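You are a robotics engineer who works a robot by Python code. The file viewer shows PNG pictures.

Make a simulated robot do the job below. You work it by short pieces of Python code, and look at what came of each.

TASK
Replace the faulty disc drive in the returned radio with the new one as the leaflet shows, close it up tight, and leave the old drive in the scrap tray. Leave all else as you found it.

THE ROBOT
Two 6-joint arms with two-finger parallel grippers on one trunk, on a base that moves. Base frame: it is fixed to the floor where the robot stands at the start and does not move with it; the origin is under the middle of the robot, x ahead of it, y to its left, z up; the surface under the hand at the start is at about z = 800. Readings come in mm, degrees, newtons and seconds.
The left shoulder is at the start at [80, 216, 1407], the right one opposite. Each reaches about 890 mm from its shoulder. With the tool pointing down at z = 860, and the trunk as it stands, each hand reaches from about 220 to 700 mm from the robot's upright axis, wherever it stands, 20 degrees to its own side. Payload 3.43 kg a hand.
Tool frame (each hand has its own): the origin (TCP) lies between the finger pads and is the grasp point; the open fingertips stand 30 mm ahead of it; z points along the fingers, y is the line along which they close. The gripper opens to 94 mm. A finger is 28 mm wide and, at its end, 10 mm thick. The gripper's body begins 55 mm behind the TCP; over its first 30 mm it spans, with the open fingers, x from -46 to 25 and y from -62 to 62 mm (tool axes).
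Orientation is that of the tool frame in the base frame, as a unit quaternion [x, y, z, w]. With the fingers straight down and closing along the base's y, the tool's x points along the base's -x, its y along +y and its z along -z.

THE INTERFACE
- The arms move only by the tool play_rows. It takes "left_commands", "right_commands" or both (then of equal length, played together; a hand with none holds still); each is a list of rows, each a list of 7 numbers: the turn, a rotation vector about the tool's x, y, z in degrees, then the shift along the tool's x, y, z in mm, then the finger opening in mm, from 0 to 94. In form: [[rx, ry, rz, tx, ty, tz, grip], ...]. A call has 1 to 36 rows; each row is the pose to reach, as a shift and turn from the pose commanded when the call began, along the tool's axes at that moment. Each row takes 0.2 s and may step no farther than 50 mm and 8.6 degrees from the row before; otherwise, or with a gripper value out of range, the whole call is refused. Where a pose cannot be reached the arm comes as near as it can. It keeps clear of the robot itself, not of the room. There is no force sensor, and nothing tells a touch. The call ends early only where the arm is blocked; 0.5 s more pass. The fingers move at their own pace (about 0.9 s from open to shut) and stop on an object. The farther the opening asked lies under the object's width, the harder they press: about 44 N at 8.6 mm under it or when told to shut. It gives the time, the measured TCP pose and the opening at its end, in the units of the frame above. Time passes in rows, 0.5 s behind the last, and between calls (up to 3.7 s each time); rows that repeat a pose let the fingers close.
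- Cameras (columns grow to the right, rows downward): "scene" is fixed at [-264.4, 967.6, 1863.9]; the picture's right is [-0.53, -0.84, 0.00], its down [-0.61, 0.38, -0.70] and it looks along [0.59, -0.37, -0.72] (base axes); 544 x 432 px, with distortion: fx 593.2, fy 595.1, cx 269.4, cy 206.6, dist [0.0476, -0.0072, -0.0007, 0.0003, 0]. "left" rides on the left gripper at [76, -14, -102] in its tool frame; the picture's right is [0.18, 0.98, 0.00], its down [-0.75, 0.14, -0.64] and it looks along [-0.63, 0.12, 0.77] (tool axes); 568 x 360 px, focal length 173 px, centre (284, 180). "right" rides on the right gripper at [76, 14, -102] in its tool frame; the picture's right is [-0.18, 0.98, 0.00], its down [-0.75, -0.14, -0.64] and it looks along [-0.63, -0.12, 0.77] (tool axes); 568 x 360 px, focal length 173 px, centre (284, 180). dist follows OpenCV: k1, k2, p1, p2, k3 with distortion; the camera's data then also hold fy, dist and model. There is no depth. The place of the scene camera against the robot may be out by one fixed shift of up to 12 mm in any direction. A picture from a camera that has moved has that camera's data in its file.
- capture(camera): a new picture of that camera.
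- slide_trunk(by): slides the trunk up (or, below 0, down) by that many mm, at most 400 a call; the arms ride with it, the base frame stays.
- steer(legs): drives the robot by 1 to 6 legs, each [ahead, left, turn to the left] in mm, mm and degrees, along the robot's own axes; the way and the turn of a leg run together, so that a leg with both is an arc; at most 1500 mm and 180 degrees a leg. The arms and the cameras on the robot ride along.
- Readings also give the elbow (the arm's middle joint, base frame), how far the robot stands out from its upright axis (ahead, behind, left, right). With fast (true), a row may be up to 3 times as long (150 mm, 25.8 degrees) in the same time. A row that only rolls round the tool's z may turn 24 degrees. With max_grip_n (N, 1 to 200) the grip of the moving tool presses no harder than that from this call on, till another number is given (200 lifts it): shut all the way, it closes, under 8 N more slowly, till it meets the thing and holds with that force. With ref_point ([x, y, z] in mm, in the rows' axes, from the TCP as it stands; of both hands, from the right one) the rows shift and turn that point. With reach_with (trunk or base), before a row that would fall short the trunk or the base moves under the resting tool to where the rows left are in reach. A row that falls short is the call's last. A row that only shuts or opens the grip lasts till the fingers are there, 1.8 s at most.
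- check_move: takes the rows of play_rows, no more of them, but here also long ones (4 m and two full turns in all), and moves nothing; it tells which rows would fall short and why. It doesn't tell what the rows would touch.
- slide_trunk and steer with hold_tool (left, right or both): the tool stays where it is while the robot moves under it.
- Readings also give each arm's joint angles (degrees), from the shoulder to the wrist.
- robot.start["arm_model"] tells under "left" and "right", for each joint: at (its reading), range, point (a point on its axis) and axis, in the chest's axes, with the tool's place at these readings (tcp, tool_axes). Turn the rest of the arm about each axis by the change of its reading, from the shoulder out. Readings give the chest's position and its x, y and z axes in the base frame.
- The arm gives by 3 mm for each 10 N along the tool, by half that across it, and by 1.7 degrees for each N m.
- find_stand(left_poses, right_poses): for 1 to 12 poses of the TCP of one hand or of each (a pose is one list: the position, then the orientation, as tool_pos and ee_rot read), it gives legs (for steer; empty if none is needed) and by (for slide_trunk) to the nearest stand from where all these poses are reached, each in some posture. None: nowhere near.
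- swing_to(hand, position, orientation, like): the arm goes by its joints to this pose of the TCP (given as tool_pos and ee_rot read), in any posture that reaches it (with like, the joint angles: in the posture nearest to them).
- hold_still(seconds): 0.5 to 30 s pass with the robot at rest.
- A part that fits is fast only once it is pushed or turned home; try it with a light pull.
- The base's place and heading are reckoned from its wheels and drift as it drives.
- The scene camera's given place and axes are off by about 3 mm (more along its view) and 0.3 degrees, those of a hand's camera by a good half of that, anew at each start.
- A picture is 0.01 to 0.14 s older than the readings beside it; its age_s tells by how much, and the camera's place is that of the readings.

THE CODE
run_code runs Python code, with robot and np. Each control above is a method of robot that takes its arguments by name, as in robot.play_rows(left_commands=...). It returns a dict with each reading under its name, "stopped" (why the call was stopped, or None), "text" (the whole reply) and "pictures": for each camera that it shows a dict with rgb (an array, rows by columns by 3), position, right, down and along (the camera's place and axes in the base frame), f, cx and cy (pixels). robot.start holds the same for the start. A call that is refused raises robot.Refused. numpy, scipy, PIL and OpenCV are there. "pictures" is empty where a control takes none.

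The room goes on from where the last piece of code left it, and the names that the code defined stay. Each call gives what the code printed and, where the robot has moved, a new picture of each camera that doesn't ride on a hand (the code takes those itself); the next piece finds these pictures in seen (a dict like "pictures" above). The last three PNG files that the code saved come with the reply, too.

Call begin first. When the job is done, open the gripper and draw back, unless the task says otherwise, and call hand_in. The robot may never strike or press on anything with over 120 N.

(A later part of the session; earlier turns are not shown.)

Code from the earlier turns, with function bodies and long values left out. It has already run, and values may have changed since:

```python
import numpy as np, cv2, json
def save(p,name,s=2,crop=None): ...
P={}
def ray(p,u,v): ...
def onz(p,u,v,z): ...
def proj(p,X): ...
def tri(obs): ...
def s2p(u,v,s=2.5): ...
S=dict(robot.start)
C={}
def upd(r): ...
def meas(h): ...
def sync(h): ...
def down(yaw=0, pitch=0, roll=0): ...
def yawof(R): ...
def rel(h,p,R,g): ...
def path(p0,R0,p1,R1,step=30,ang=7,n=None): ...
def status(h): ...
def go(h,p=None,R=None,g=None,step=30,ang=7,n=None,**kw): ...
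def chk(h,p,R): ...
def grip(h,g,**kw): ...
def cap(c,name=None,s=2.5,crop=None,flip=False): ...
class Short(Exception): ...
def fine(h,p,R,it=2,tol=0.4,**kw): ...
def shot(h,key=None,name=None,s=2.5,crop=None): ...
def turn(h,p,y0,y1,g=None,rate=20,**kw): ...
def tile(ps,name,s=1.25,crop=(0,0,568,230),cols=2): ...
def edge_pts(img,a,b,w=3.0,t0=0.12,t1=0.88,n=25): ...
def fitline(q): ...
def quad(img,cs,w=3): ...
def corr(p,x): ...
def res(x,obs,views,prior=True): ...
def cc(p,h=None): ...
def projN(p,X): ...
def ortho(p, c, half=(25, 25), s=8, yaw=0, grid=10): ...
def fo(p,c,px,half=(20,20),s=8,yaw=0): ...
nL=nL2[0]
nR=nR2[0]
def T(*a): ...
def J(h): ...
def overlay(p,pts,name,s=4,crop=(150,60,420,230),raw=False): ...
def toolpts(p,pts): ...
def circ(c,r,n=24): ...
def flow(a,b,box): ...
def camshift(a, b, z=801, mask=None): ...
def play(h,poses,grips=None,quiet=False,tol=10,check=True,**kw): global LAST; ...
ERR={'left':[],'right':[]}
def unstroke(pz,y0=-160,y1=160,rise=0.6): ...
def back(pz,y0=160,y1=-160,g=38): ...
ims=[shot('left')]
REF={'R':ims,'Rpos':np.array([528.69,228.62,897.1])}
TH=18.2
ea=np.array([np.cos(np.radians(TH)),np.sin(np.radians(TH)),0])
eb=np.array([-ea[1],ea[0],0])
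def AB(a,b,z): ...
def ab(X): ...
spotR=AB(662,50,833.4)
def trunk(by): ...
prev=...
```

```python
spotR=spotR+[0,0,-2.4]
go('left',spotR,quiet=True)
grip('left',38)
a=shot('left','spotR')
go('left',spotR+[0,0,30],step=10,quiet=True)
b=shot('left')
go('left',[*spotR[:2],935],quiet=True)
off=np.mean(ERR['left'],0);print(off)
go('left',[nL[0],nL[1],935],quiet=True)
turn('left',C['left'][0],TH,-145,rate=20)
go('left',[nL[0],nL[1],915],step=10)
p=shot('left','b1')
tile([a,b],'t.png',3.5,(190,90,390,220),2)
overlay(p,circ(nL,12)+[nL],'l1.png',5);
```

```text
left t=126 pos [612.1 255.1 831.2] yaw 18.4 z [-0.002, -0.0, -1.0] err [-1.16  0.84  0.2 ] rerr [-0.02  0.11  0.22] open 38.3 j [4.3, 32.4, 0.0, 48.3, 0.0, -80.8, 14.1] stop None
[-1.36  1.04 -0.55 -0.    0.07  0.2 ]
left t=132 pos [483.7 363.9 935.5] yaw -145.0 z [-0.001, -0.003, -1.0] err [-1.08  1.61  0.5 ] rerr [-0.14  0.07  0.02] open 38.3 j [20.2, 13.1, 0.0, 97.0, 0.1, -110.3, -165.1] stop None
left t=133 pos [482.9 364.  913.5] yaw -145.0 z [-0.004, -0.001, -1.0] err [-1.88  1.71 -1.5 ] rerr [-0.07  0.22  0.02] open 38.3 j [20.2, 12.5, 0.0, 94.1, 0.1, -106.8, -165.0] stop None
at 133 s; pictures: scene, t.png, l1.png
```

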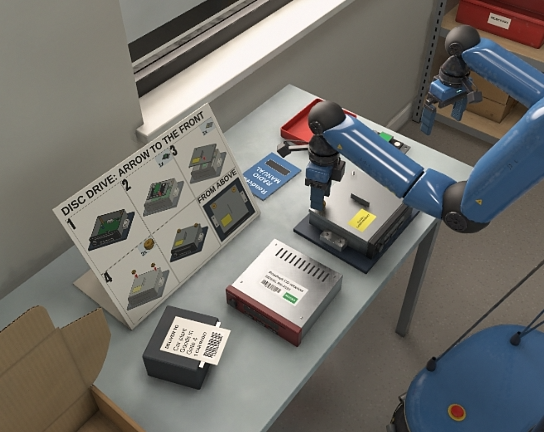

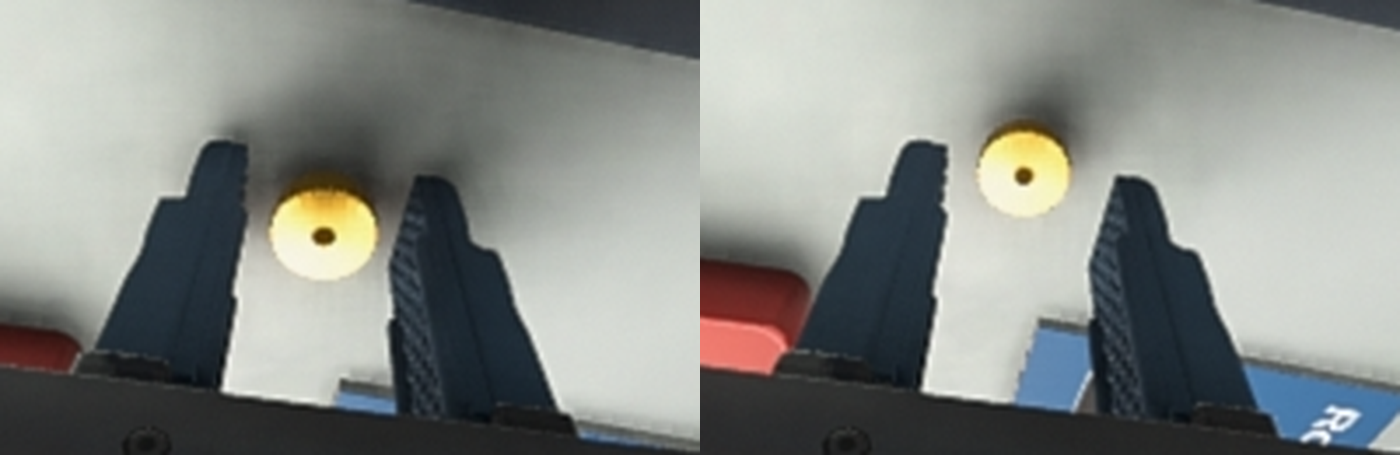

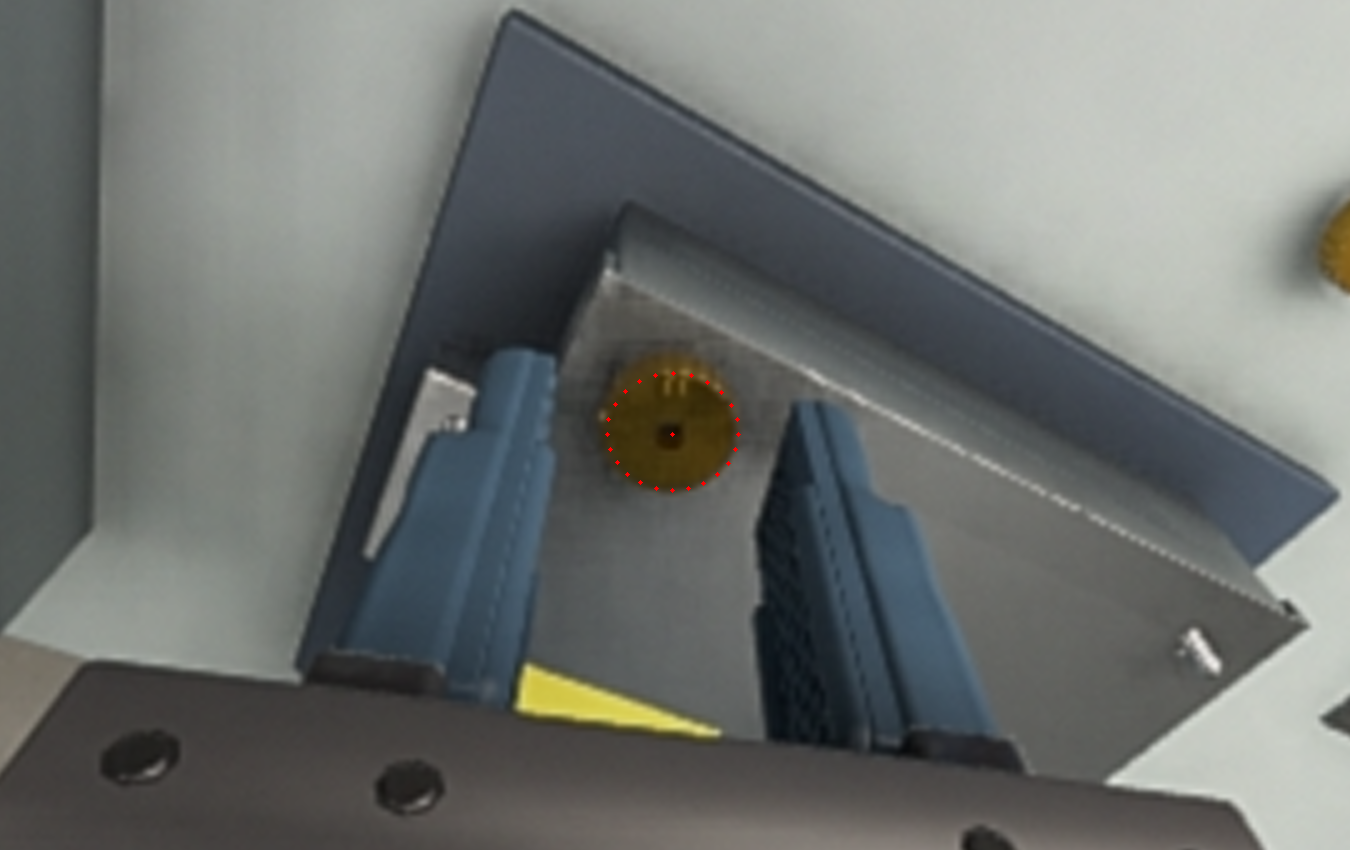

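```python
def rebias(h,n=None):
    e=np.mean(ERR[h][-n:] if n else ERR[h],0)
    C[h]=(C[h][0]+e[:3],C[h][1]);ERR[h].clear();print('bias',e);return e[:3]
e=rebias('left');spotR=spotR+e
def hole(p,guess,r=5):
    g=cv2.cvtColor(p['rgb'],cv2.COLOR_RGB2GRAY).astype(float)
    c=np.array(guess,float)
    yy,xx=np.mgrid[:g.shape[0],:g.shape[1]]
    for it in range(5):
        d=np.hypot(xx-c[0],yy-c[1]);ring=np.median(g[(d>r-0.5)&(d<r+2)])
        w=np.clip(ring*0.9-g,0,None)*(d<r);c=np.array([(w*xx).sum(),(w*yy).sum()])/w.sum()
    return c
def nutrim(p,c3,r=12.0):
    # centre of the nut's top face from its far rim and sides (px), by colour
    pass
pL=np.array([484.5,362.6,895])
go('left',pL,step=10)
a=shot('left','b2');print(hole(a,(283,157)),hole(P['a2'],(283,157)))
turn('left',pL,-145,35,rate=20)
b=shot('left','b3');print(hole(b,(283,157)))
turn('left',pL,35,-145,rate=20)
c=shot('left','b4');print(hole(c,(283,157)))
tile([a,b,c],'t.png',3.5,(190,90,390,220),2)
tp,tR=c['tool'];print([proj(cc(c),tp+tR.apply([x,y,20])) for x,y in((0,0),(1,0),(0,1))])
```

```text
bias [-1.39  1.11 -0.52 -0.02  0.07  0.17]
left t=134 pos [483.7 364.  893.1] yaw -145.0 z [-0.004, -0.001, -1.0] err [-0.8  1.4 -1.9] rerr [-0.07  0.22  0.02] open 38.3 j [20.1, 12.2, 0.0, 91.0, 0.1, -103.3, -164.9] stop None
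[282.16 159.87] [282.55 158.09]
left t=136 pos [483.  361.9 894.4] yaw 35.4 z [-0.001, -0.004, -1.0] err [-1.5 -0.7 -0.6] rerr [-0.25  0.04  0.38] open 38.3 j [20.1, 12.1, 0.0, 91.2, 0.2, -103.4, 15.2] stop None
[281.3  157.15]
left t=139 pos [484.  362.5 894.9] yaw -144.8 z [-0.006, 0.0, -1.0] err [-0.5 -0.1 -0.1] rerr [0.01 0.36 0.17] open 38.3 j [19.9, 12.3, 0.0, 90.9, -0.1, -103.6, -164.8] stop None
[281.73 158.52]
[array([281.47, 157.78]), array([281.68, 156.77]), array([282.67, 157.96])]
at 139 s; pictures: scene, t.png
```

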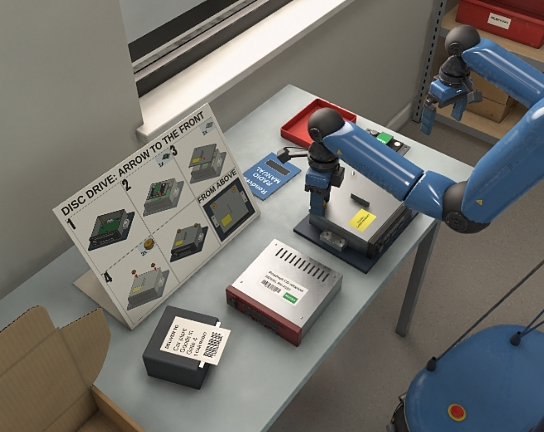

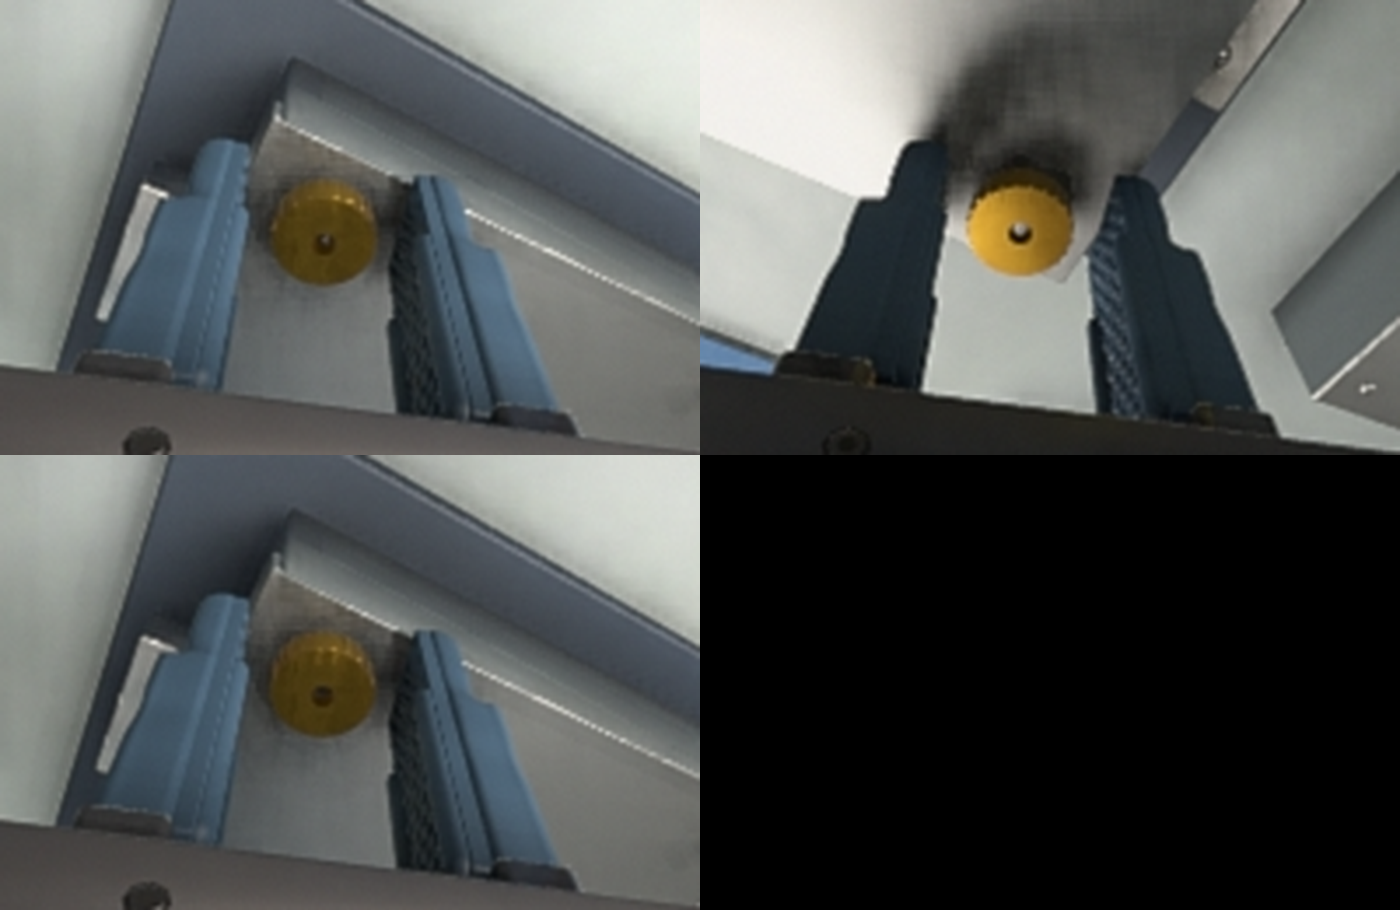

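```python
pL=np.array([484.0,361.9,895.5]);pz=pL.copy()
go('left',pz,quiet=True)
P['Ltight']=shot('left')
ims=[];strokesL=0
for k in range(6):
    d,a,b=unstroke(pz,-145,175,rise=0.5);strokesL+=1
    ims.append(b)
    if d>1.3: print('free?');break
    pz=pz+[0,0,0.5]
    b=back(pz,175,-145)
    print(hole(b,(282,157)))
tile(ims,'t.png',3.5,(190,90,390,220),2)
print(strokesL,np.mean(ERR['left'],0))
```

```text
open 22.3 22.3 z 894.5 894.5 nut [ 0.32 -0.01  0.99] bg [0.09 0.01 1.  ]
[281.37 157.8 ]
open 22.6 22.6 z 896.5 896.5 nut [0.2  0.02 0.99] bg [ 0.06 -0.02  1.  ]
[282.25 158.07]
open 22.8 22.8 z 897.3 897.3 nut [0.16 0.05 1.  ] bg [0.1 0.  1. ]
[281.9  157.72]
open 22.4 22.4 z 897.9 897.9 nut [ 0.24 -0.03  0.99] bg [ 0.1  -0.04  1.  ]
[281.94 158.32]
open 22.6 22.6 z 898.1 900.2 nut [ 0.33 -0.16  0.98] bg [ 0.65 -0.83  0.99]
free?
5 [-0.48 -0.04 -0.71 -0.04  0.15  0.11]
at 192 s; pictures: scene, t.png
```

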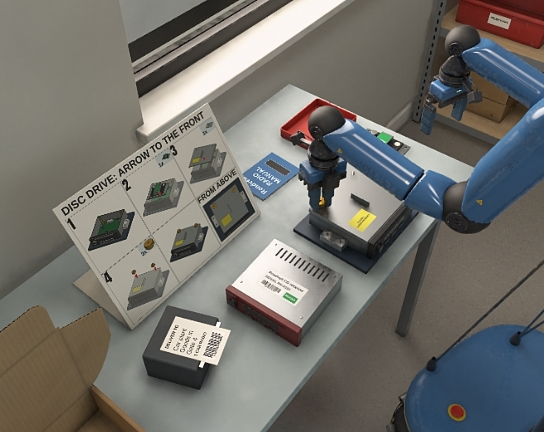

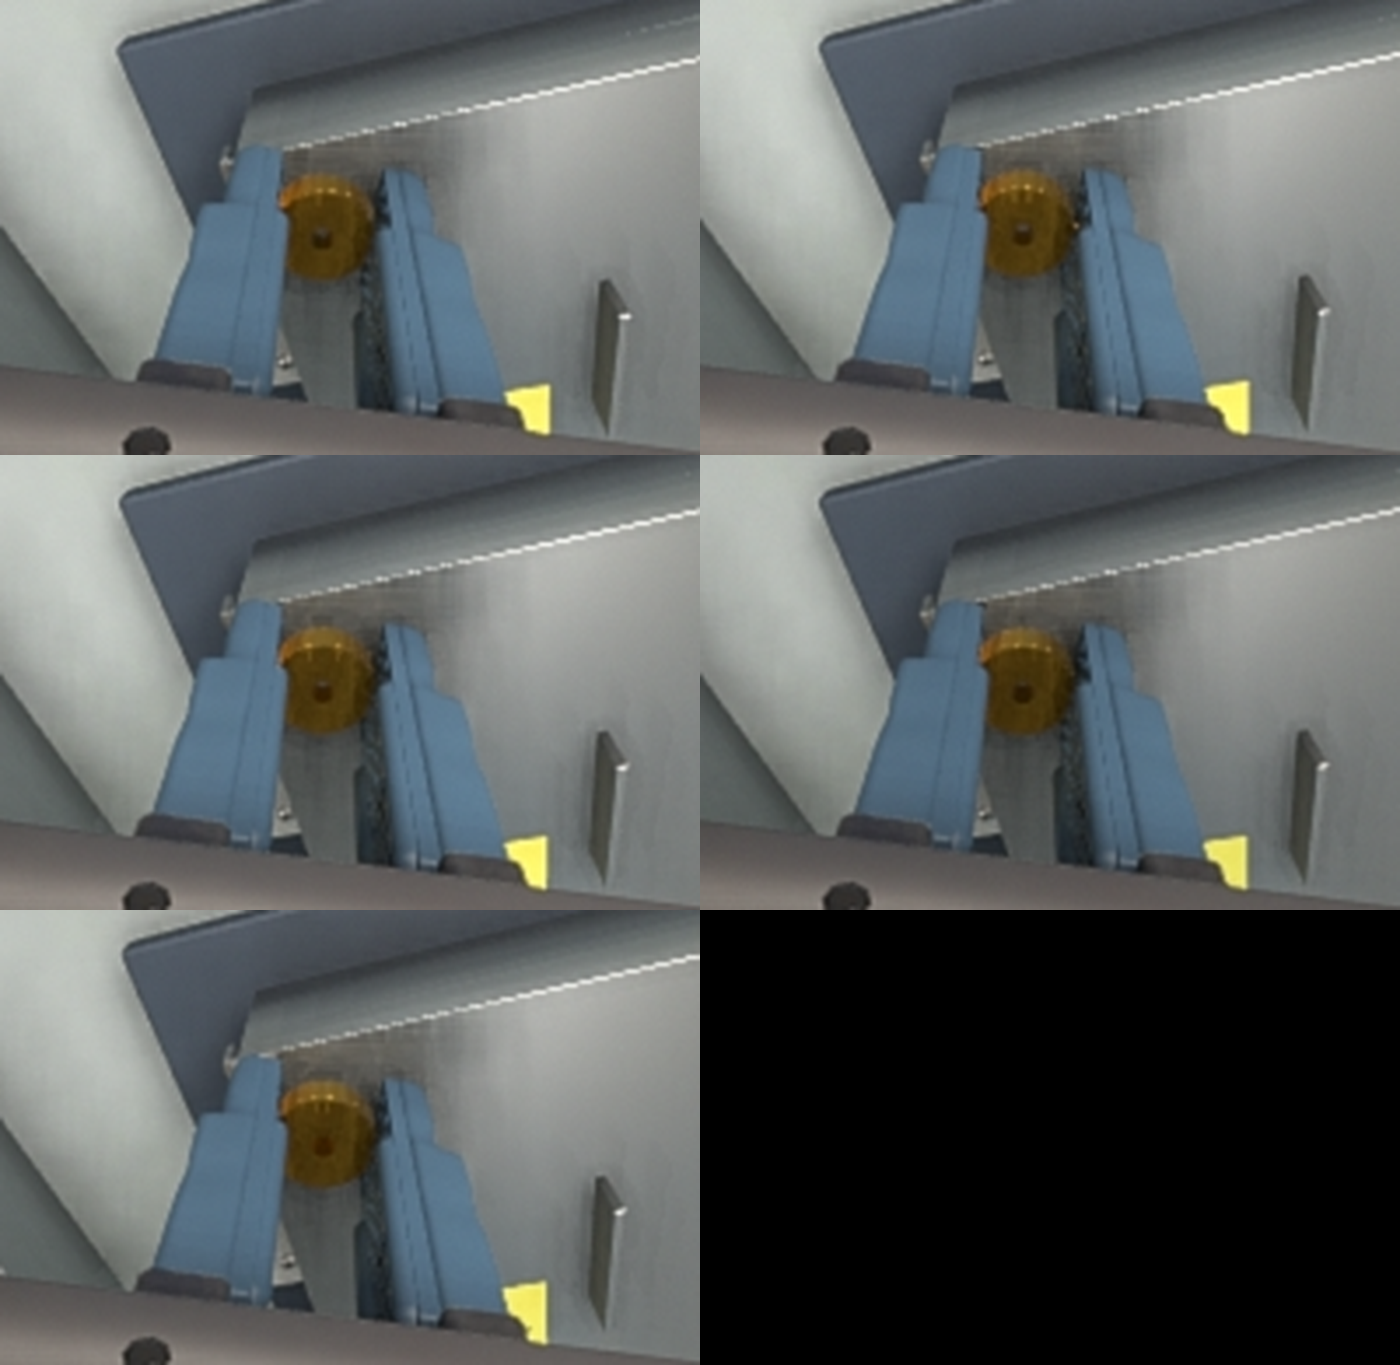

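```python
print(C['left'][0]);REF['Lpos']=C['left'][0]-[0,0,3]
ims=[shot('left')]
for dz in (3,4,6,6):
    go('left',C['left'][0]+[0,0,dz],step=3)
    ims.append(shot('left'))
    if abs(ERR['left'][-1][2])>2.6: raise Exception('held')
REF['L']=ims
go('left',C['left'][0]+[0,0,15],quiet=True)
turn('left',C['left'][0],175,TH,rate=16,quiet=True)
REF['L18']=shot('left')
spotL=AB(660,135,831)
go('left',[*spotL[:2],935],quiet=True)
go('left',spotL+[0,0,20],step=20,quiet=True)
go('left',spotL+[0,0,5],step=8)
def touch(h,zmin,step=1.2,thr=0.35):
    zs=meas(h)[0]
    while C[h][0][2]-step>=zmin-1e-6:
        go(h,C[h][0]-[0,0,step],n=1,quiet=True,check=False)
        z=meas(h)[0];print('cmd %.1f'%C[h][0][2],z,J(h)[3])
        if np.abs(z-zs).max()<thr: return True
        zs=z
    return False
print(touch('left',825))
tile(ims+[shot('left')],'t.png',3.5,(190,90,390,220),2)
```

```text
[484.  361.9 901. ]
left t=193 pos [482.4 362.2 903. ] yaw 174.8 z [-0.006, -0.004, -1.0] err [-1.6  0.3 -1. ] rerr [-0.21  0.35 -0.16] open 22.6 j [20.0, 12.3, 0.0, 92.4, 0.0, -105.1, 154.9] stop None
left t=193 pos [483.4 361.8 906.7] yaw 174.8 z [-0.006, -0.002, -1.0] err [-0.6 -0.1 -1.3] rerr [-0.1   0.35 -0.16] open 22.6 j [20.0, 12.4, 0.0, 93.0, 0.0, -105.7, 154.9] stop None
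left t=194 pos [483.4 360.6 913.3] yaw 174.8 z [-0.006, -0.002, -1.0] err [-0.6 -1.3 -0.7] rerr [-0.1   0.35 -0.16] open 22.6 j [19.9, 12.6, 0.0, 94.0, 0.0, -106.9, 155.0] stop None
left t=195 pos [482.  361.8 920.2] yaw 174.8 z [-0.006, -0.002, -1.0] err [-2.  -0.1  0.2] rerr [-0.1   0.35 -0.16] open 22.6 j [19.9, 12.7, 0.0, 95.0, 0.0, -108.0, 154.9] stop None
left t=201 pos [585.1 334.6 834.8] yaw 18.4 z [0.0, -0.002, -1.0] err [ 0.28  0.21 -1.2 ] rerr [-0.11 -0.02  0.22] open 22.6 j [13.2, 28.7, 0.0, 55.6, 0.1, -84.3, 5.1] stop None
cmd 834.8 [583.8 333.9 833.8] 55.4
cmd 833.6 [585.1 334.5 832.3] 55.2
cmd 832.4 [584.3 333.8 830.4] 54.6
cmd 831.2 [583.4 333.7 829.3] 54.5
cmd 830.0 [583.5 333.7 829.2] 54.1
True
at 204 s; pictures: scene, t.png
```

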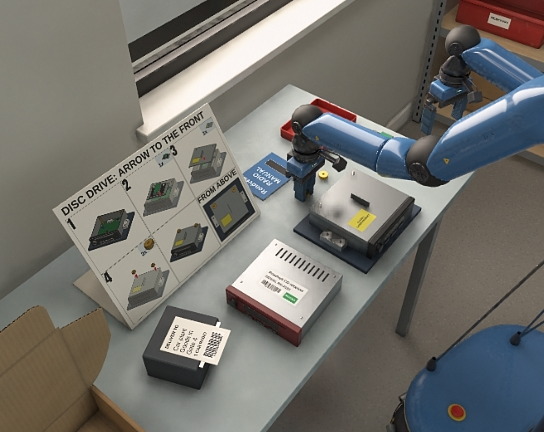

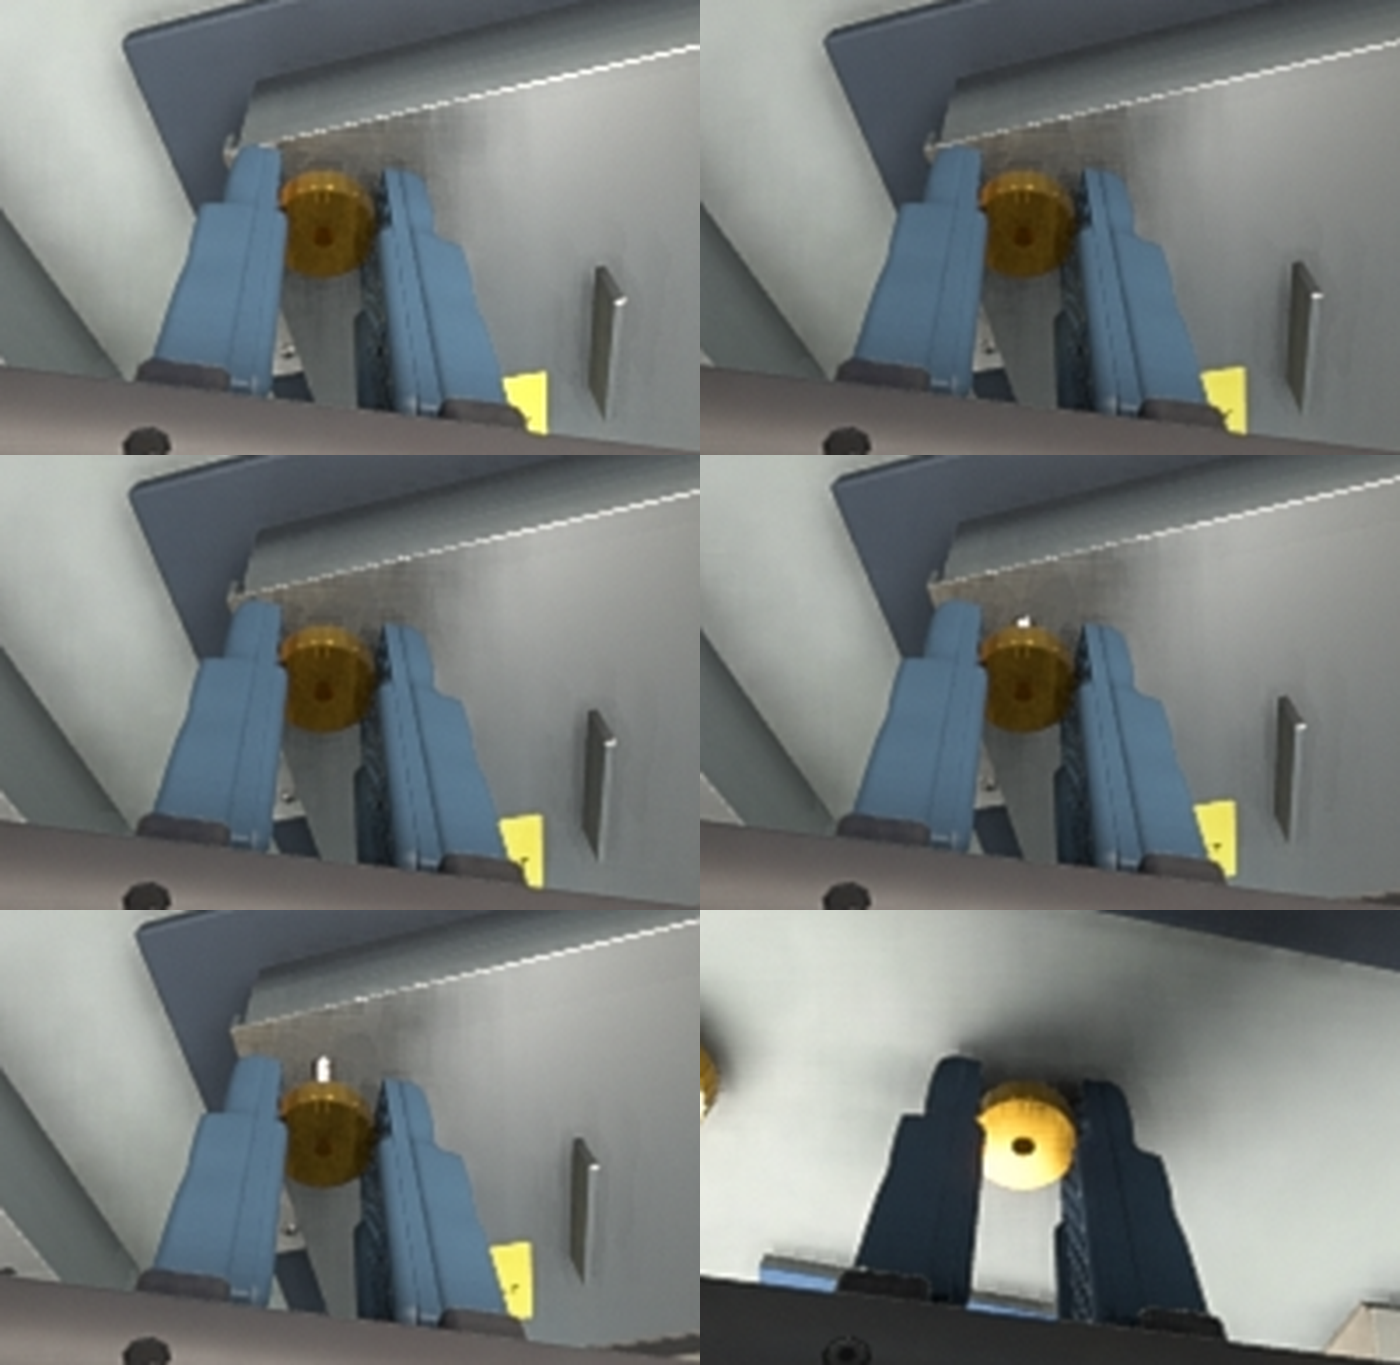

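```python
spotL=np.array([*spotL[:2],830.5])
go('left',spotL,quiet=True);grip('left',38)
shot('left','spotL')
go('left',spotL+[0,0,30],step=10,quiet=True)
go('left',[*spotL[:2],935],quiet=True)
cen=(nL+nR)/2;print(ab(cen))
go('left',AB(505,122,935),quiet=True)
a=shot('left','h1','l1.png',4,(150,0,420,230))
turn('left',C['left'][0],TH,TH+90,quiet=True)
b=shot('left','h2','l2.png',4,(150,0,420,230))
status('left')
```

```text
left t=206 pos [583.3 334.  829. ] yaw 18.4 z [0.0, -0.002, -1.0] err [-1.52 -0.39 -1.5 ] rerr [-0.11 -0.02  0.22] open 37.7 j [13.3, 28.9, 0.0, 54.3, 0.1, -83.3, 5.1] stop None
[573.67 122.41 875.18]
left t=211 pos [442.8 273.6 933.7] yaw 108.6 z [-0.003, -0.0, -1.0] err [ 1.17 -0.03 -1.3 ] rerr [-0.03  0.16  0.35] open 37.7 j [9.2, 3.7, 0.0, 109.2, 0.0, -113.0, 99.4] stop None
at 211 s; pictures: scene, l1.png, l2.png
```

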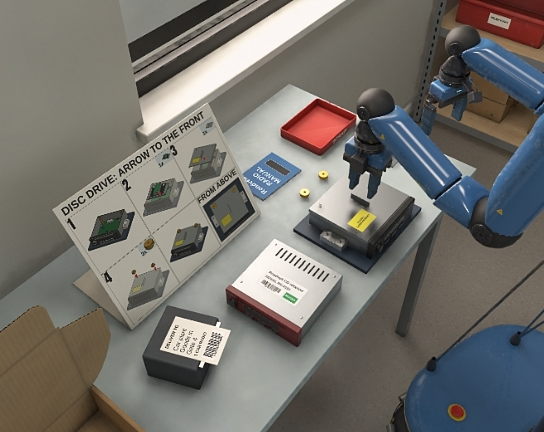

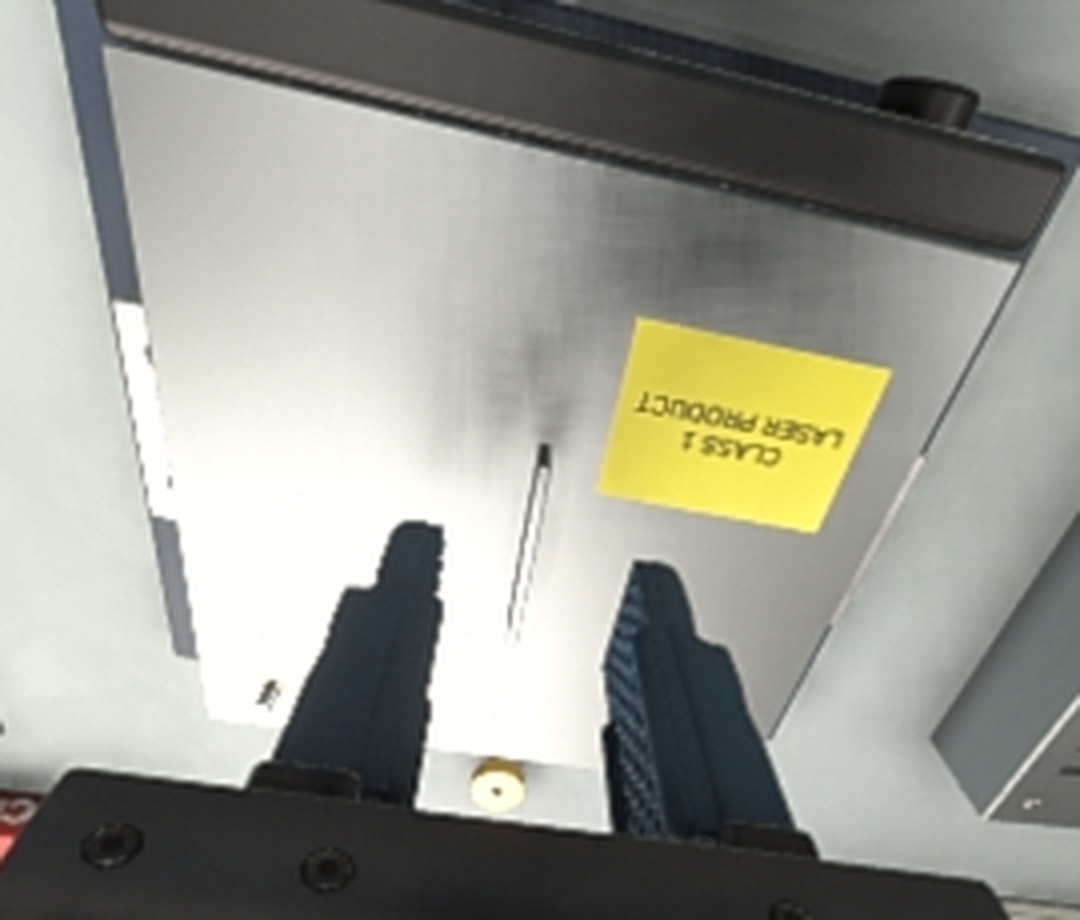

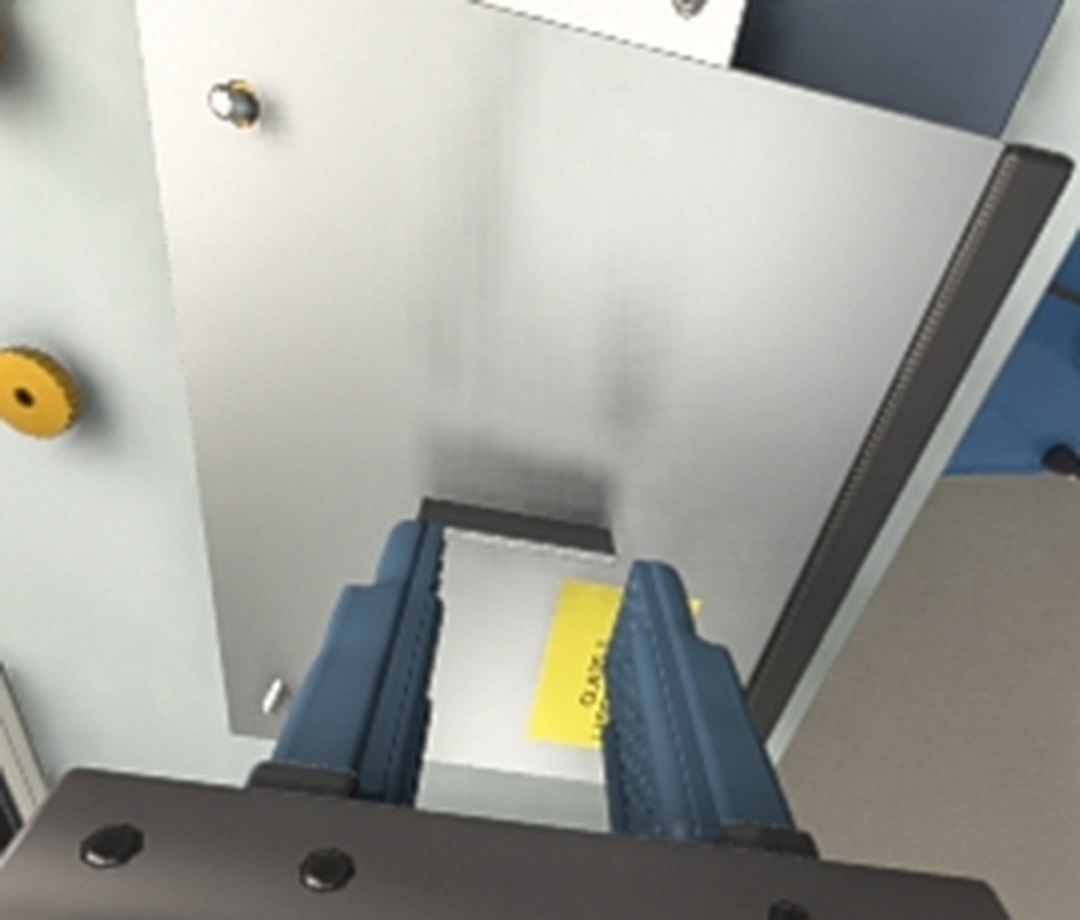

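```python
def c4(u,v,s=4,x0=150,y0=0): return ((u+.5)/s-.5+x0,(v+.5)/s-.5+y0)
h1=cc(P['h1']);h2=cc(P['h2'])
print('fin base',ab(onz(h2,*c4(425,497),861)),ab(onz(h2,*c4(611,529),861)),ab(onz(h1,*c4(545,444),861)))
print('fin top front',[ (ab(x[0]),x[1]) for x in [tri([(h1,*c4(543,467)),(h2,*c4(615,559))])]])
print('fin top rear',ab(onz(h1,*c4(512,645),876)))
print('lid',ab(onz(h1,*c4(104,46),861)),ab(onz(h1,*c4(1019,263),861)),ab(onz(h1,*c4(207,718),861)),ab(onz(h2,*c4(229,733),861)),ab(onz(h2,*c4(1003,145),861)))
print('studR base',ab(onz(h2,*c4(242,103),861)),'tip',[(z,ab(onz(h2,*c4(220,103),z))) for z in (870,872,874)])
print('studL base',ab(onz(h2,*c4(280,686),861)),'tip',[(z,ab(onz(h2,*c4(268,707),z))) for z in (870,872,874)])
tile([ortho(h1,AB(505,122,861),(100,100),3.5,TH,20),ortho(h2,AB(505,122,861),(100,100),3.5,TH,20)],'t.png',1,(0,0,700,700))
```

```text
fin base [535.09 121.04 861.  ] [485.6  120.83 861.  ] [485.94 121.44 861.  ]
fin top front [(array([485.9 , 120.94, 877.55]), [0.3154783330281679, 0.3154783330281141])]
fin top rear [536.39 121.6  876.  ]
lid [430.74  29.29 861.  ] [430.69 213.75 861.  ] [592.87  28.52 861.  ] [592.14 213.56 861.  ] [430.76  30.15 861.  ]
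studR base [575.18  51.26 861.  ] tip [(870, array([576.25,  51.71, 870.  ])), (872, array([575.59,  51.64, 872.  ])), (874, array([574.93,  51.57, 874.  ]))]
studL base [574.63 190.47 861.  ] tip [(870, array([575.87, 191.91, 870.  ])), (872, array([575.22, 190.14, 872.  ])), (874, array([574.57, 188.37, 874.  ]))]
at 211 s; pictures: t.png
```

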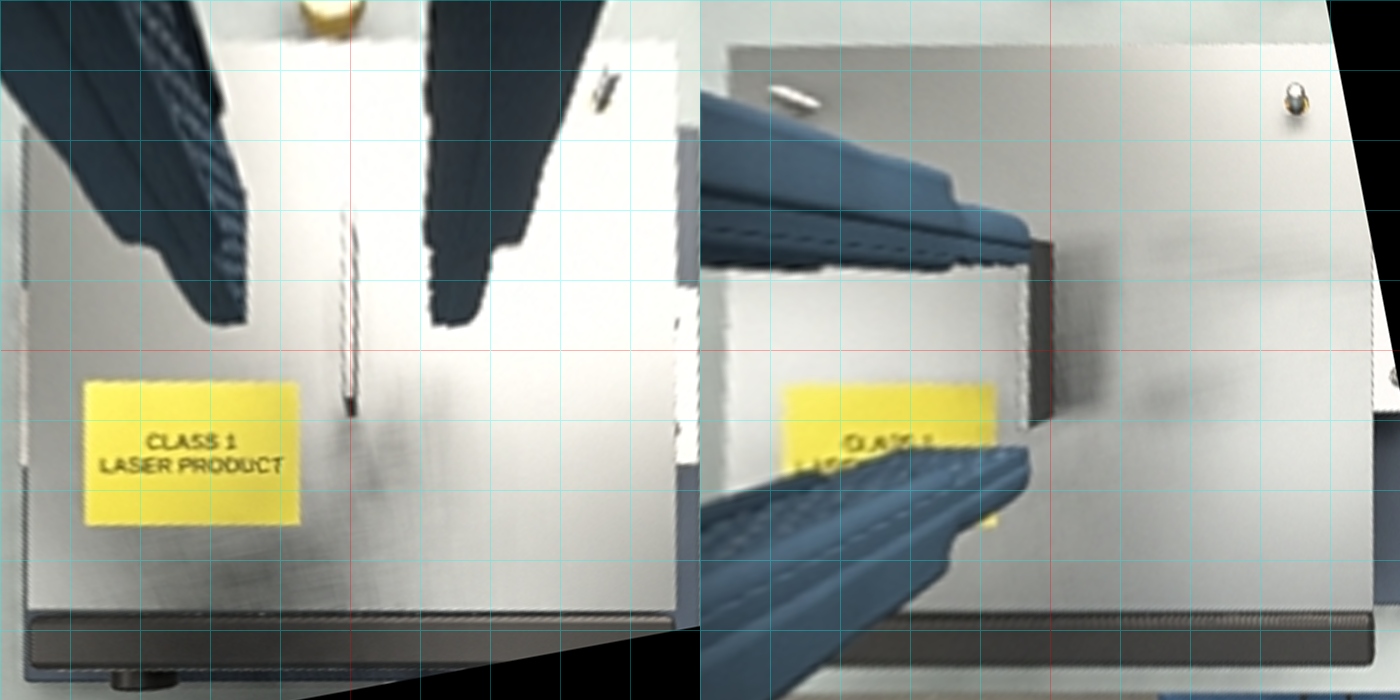

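```python
go('right',[440,-260,940],down(-20))
turn('left',AB(511,121.6,930),TH+90,TH,g=24,quiet=True)
lidG=AB(511,121.6,894.5)
go('left',lidG+[0,0,10],step=15,quiet=True)
go('left',lidG,step=5)
a=shot('left','lid0')
grip('left',0,max_grip_n=60)
b=shot('left','lid1')
ims=[a,b];REF['lid']={0:b}
for dz in (3,7):
    go('left',lidG+[0,0,dz],step=2)
    ims.append(shot('left'));REF['lid'][dz]=ims[-1]
    if ERR['left'][-1][2]<-3.2: print('held');break
tile(ims,'t.png',1.8,(90,0,480,230),2)
```

```text
right t=213 pos [ 439.  -261.1  939.5] yaw -20.3 z [0.0, 0.002, -1.0] err [-1.  -1.1 -0.5] rerr [ 0.11 -0.02 -0.28] open 93.8 j [7.1, 3.0, 0.0, 110.9, 0.2, -113.9, 13.2] stop None
left t=216 pos [447.2 275.3 894. ] yaw 18.4 z [-0.0, 0.002, -1.0] err [-0.26  0.18 -0.5 ] rerr [0.11 0.02 0.22] open 23.6 j [9.1, 3.1, 0.0, 102.5, -0.1, -105.7, 9.2] stop None
left t=217 pos [447.3 275.6 894.1] yaw 18.5 z [0.002, 0.002, -1.0] err [-0.16  0.48 -0.4 ] rerr [ 0.13 -0.1   0.33] open 2.4 j [9.1, 3.1, 0.0, 102.6, -0.1, -105.6, 9.4] stop None
left t=218 pos [447.  276.1 896.1] yaw 18.4 z [-0.002, 0.002, -1.0] err [-0.46  0.98 -1.4 ] rerr [0.1  0.13 0.22] open 2.4 j [9.2, 3.2, 0.0, 102.8, -0.1, -106.1, 9.2] stop None
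left t=219 pos [448.1 274.6 899.9] yaw 18.5 z [-0.003, 0.004, -1.0] err [ 0.64 -0.52 -1.6 ] rerr [0.21 0.15 0.33] open 2.4 j [9.1, 3.3, 0.0, 103.6, -0.2, -106.9, 9.3] stop None
at 219 s; pictures: scene, t.png
```

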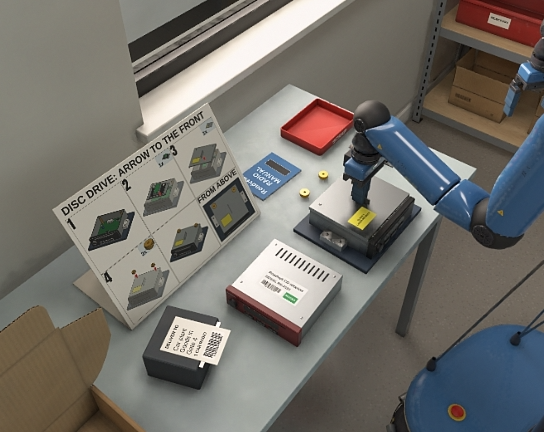

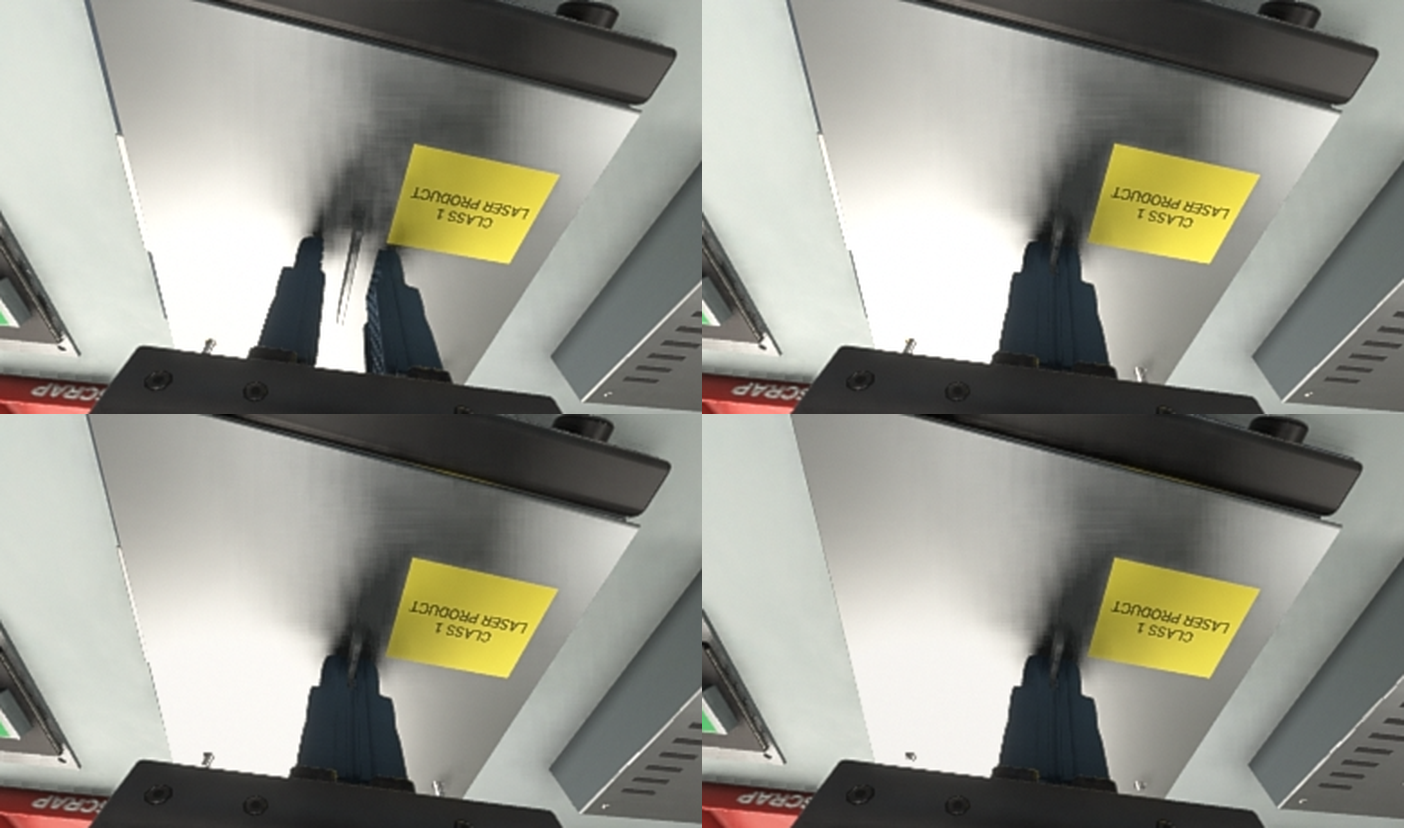

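```python
for dz in (11,15,20,30):
    go('left',lidG+[0,0,dz],step=3)
    REF['lid'][dz]=shot('left')
    if ERR['left'][-1][2]<-3.2: raise Exception('held')
go('left',lidG+[0,0,42],quiet=True)
lidT=AB(446,-112,840)
go('left',[*lidT[:2],936],step=25)
a=shot('left')
go('left',[*lidT[:2],865],step=15)
b=shot('left')
tile([REF['lid'][15],REF['lid'][30],a,b],'t.png',1.25,(0,0,568,230),2)
```

```text
left t=220 pos [446.8 274.7 904. ] yaw 18.4 z [-0.004, -0.001, -1.0] err [-0.66 -0.42 -1.5 ] rerr [-0.04  0.23  0.22] open 2.4 j [9.1, 3.4, 0.0, 104.1, -0.1, -107.6, 9.3] stop None
left t=221 pos [447.3 274.7 908.5] yaw 18.3 z [-0.002, -0.0, -1.0] err [-0.16 -0.42 -1.  ] rerr [-0.02  0.11  0.1 ] open 2.4 j [9.1, 3.5, 0.0, 104.8, -0.1, -108.3, 9.2] stop None
left t=221 pos [446.7 273.9 915.3] yaw 18.4 z [-0.002, -0.0, -1.0] err [-0.76 -1.22  0.8 ] rerr [-0.02  0.11  0.22] open 2.4 j [9.1, 3.5, 0.0, 105.8, -0.1, -109.3, 9.2] stop None
left t=222 pos [447.8 275.5 923.3] yaw 18.4 z [-0.002, -0.0, -1.0] err [ 0.34  0.38 -1.2 ] rerr [-0.02  0.11  0.22] open 2.4 j [9.1, 4.0, 0.0, 106.9, -0.1, -111.0, 9.2] stop None
left t=226 pos [460.7  33.5 937.5] yaw 18.4 z [-0.002, -0.0, -1.0] err [2.03 0.6  1.5 ] rerr [-0.02  0.11  0.22] open 2.4 j [-25.8, 12.0, 0.0, 99.1, -0.1, -111.1, 44.1] stop None
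left t=227 pos [457.8  32.9 863.8] yaw 18.4 z [-0.002, -0.0, -1.0] err [-0.87 -0.   -1.2 ] rerr [-0.02  0.11  0.22] open 2.4 j [-25.8, 10.3, 0.0, 88.3, -0.1, -98.6, 44.1] stop None
at 227 s; pictures: scene, t.png
```

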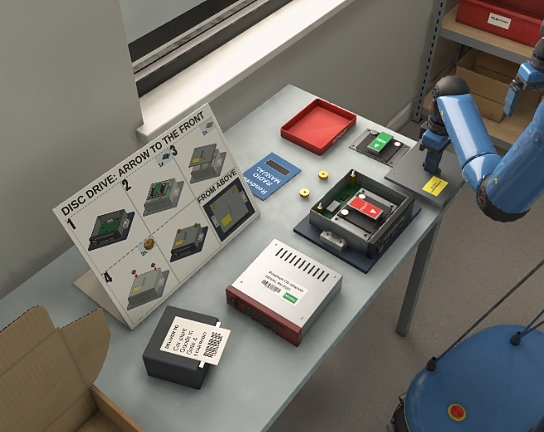

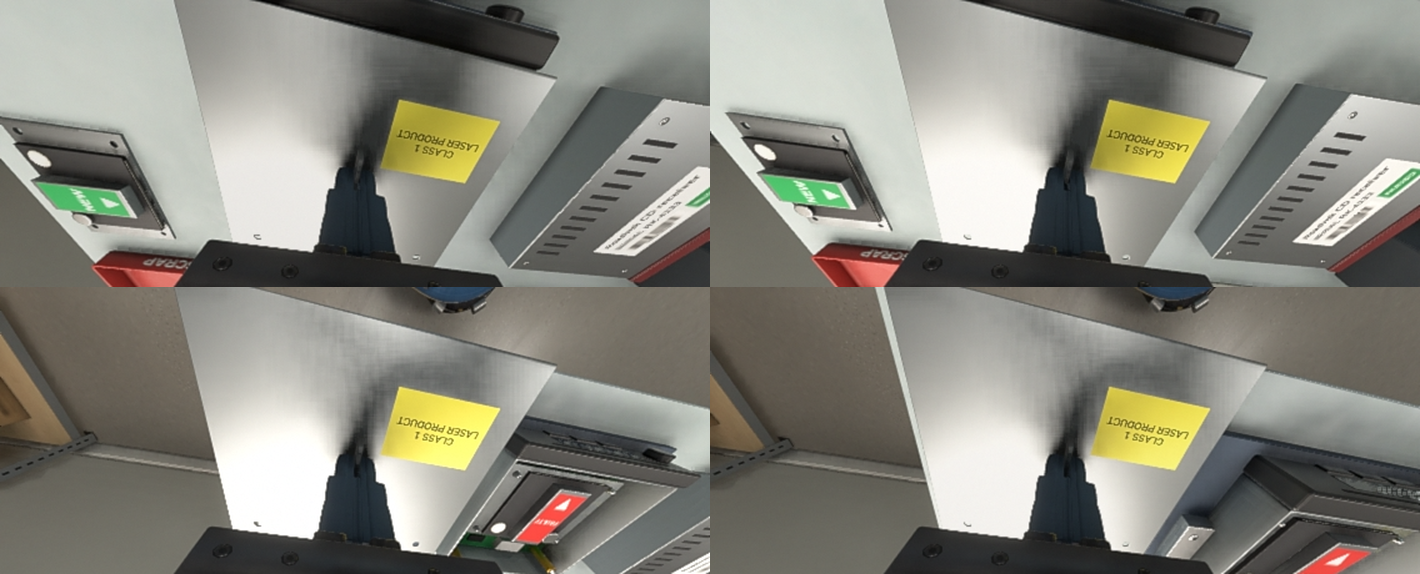

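```python
go('left',[*lidT[:2],848],step=8)
print(touch('left',830,1.5))
b=shot('left')
print(flow(REF['lid'][0],b,(310,75,400,150)))
save(seen['scene'] if False else shot('scene'),'t.png',5,(280,90,500,280))
```

```text
left t=228 pos [457.7  31.7 847.3] yaw 18.4 z [-0.002, -0.0, -1.0] err [-0.97 -1.2  -0.7 ] rerr [-0.02  0.11  0.22] open 2.4 j [-25.9, 10.3, 0.0, 85.2, -0.1, -95.6, 44.3] stop None
cmd 846.5 [459.7  32.2 845.4] 84.9
cmd 845.0 [459.6  33.1 844.7] 84.6
cmd 843.5 [459.2  33.2 842.1] 84.4
cmd 842.0 [459.2  32.3 843. ] 84.2
cmd 840.5 [457.7  32.  840.5] 84.0
cmd 839.0 [457.8  32.  840.2] 83.9
True
[-0.05  0.01  0.89]
at 232 s; pictures: scene, t.png
```

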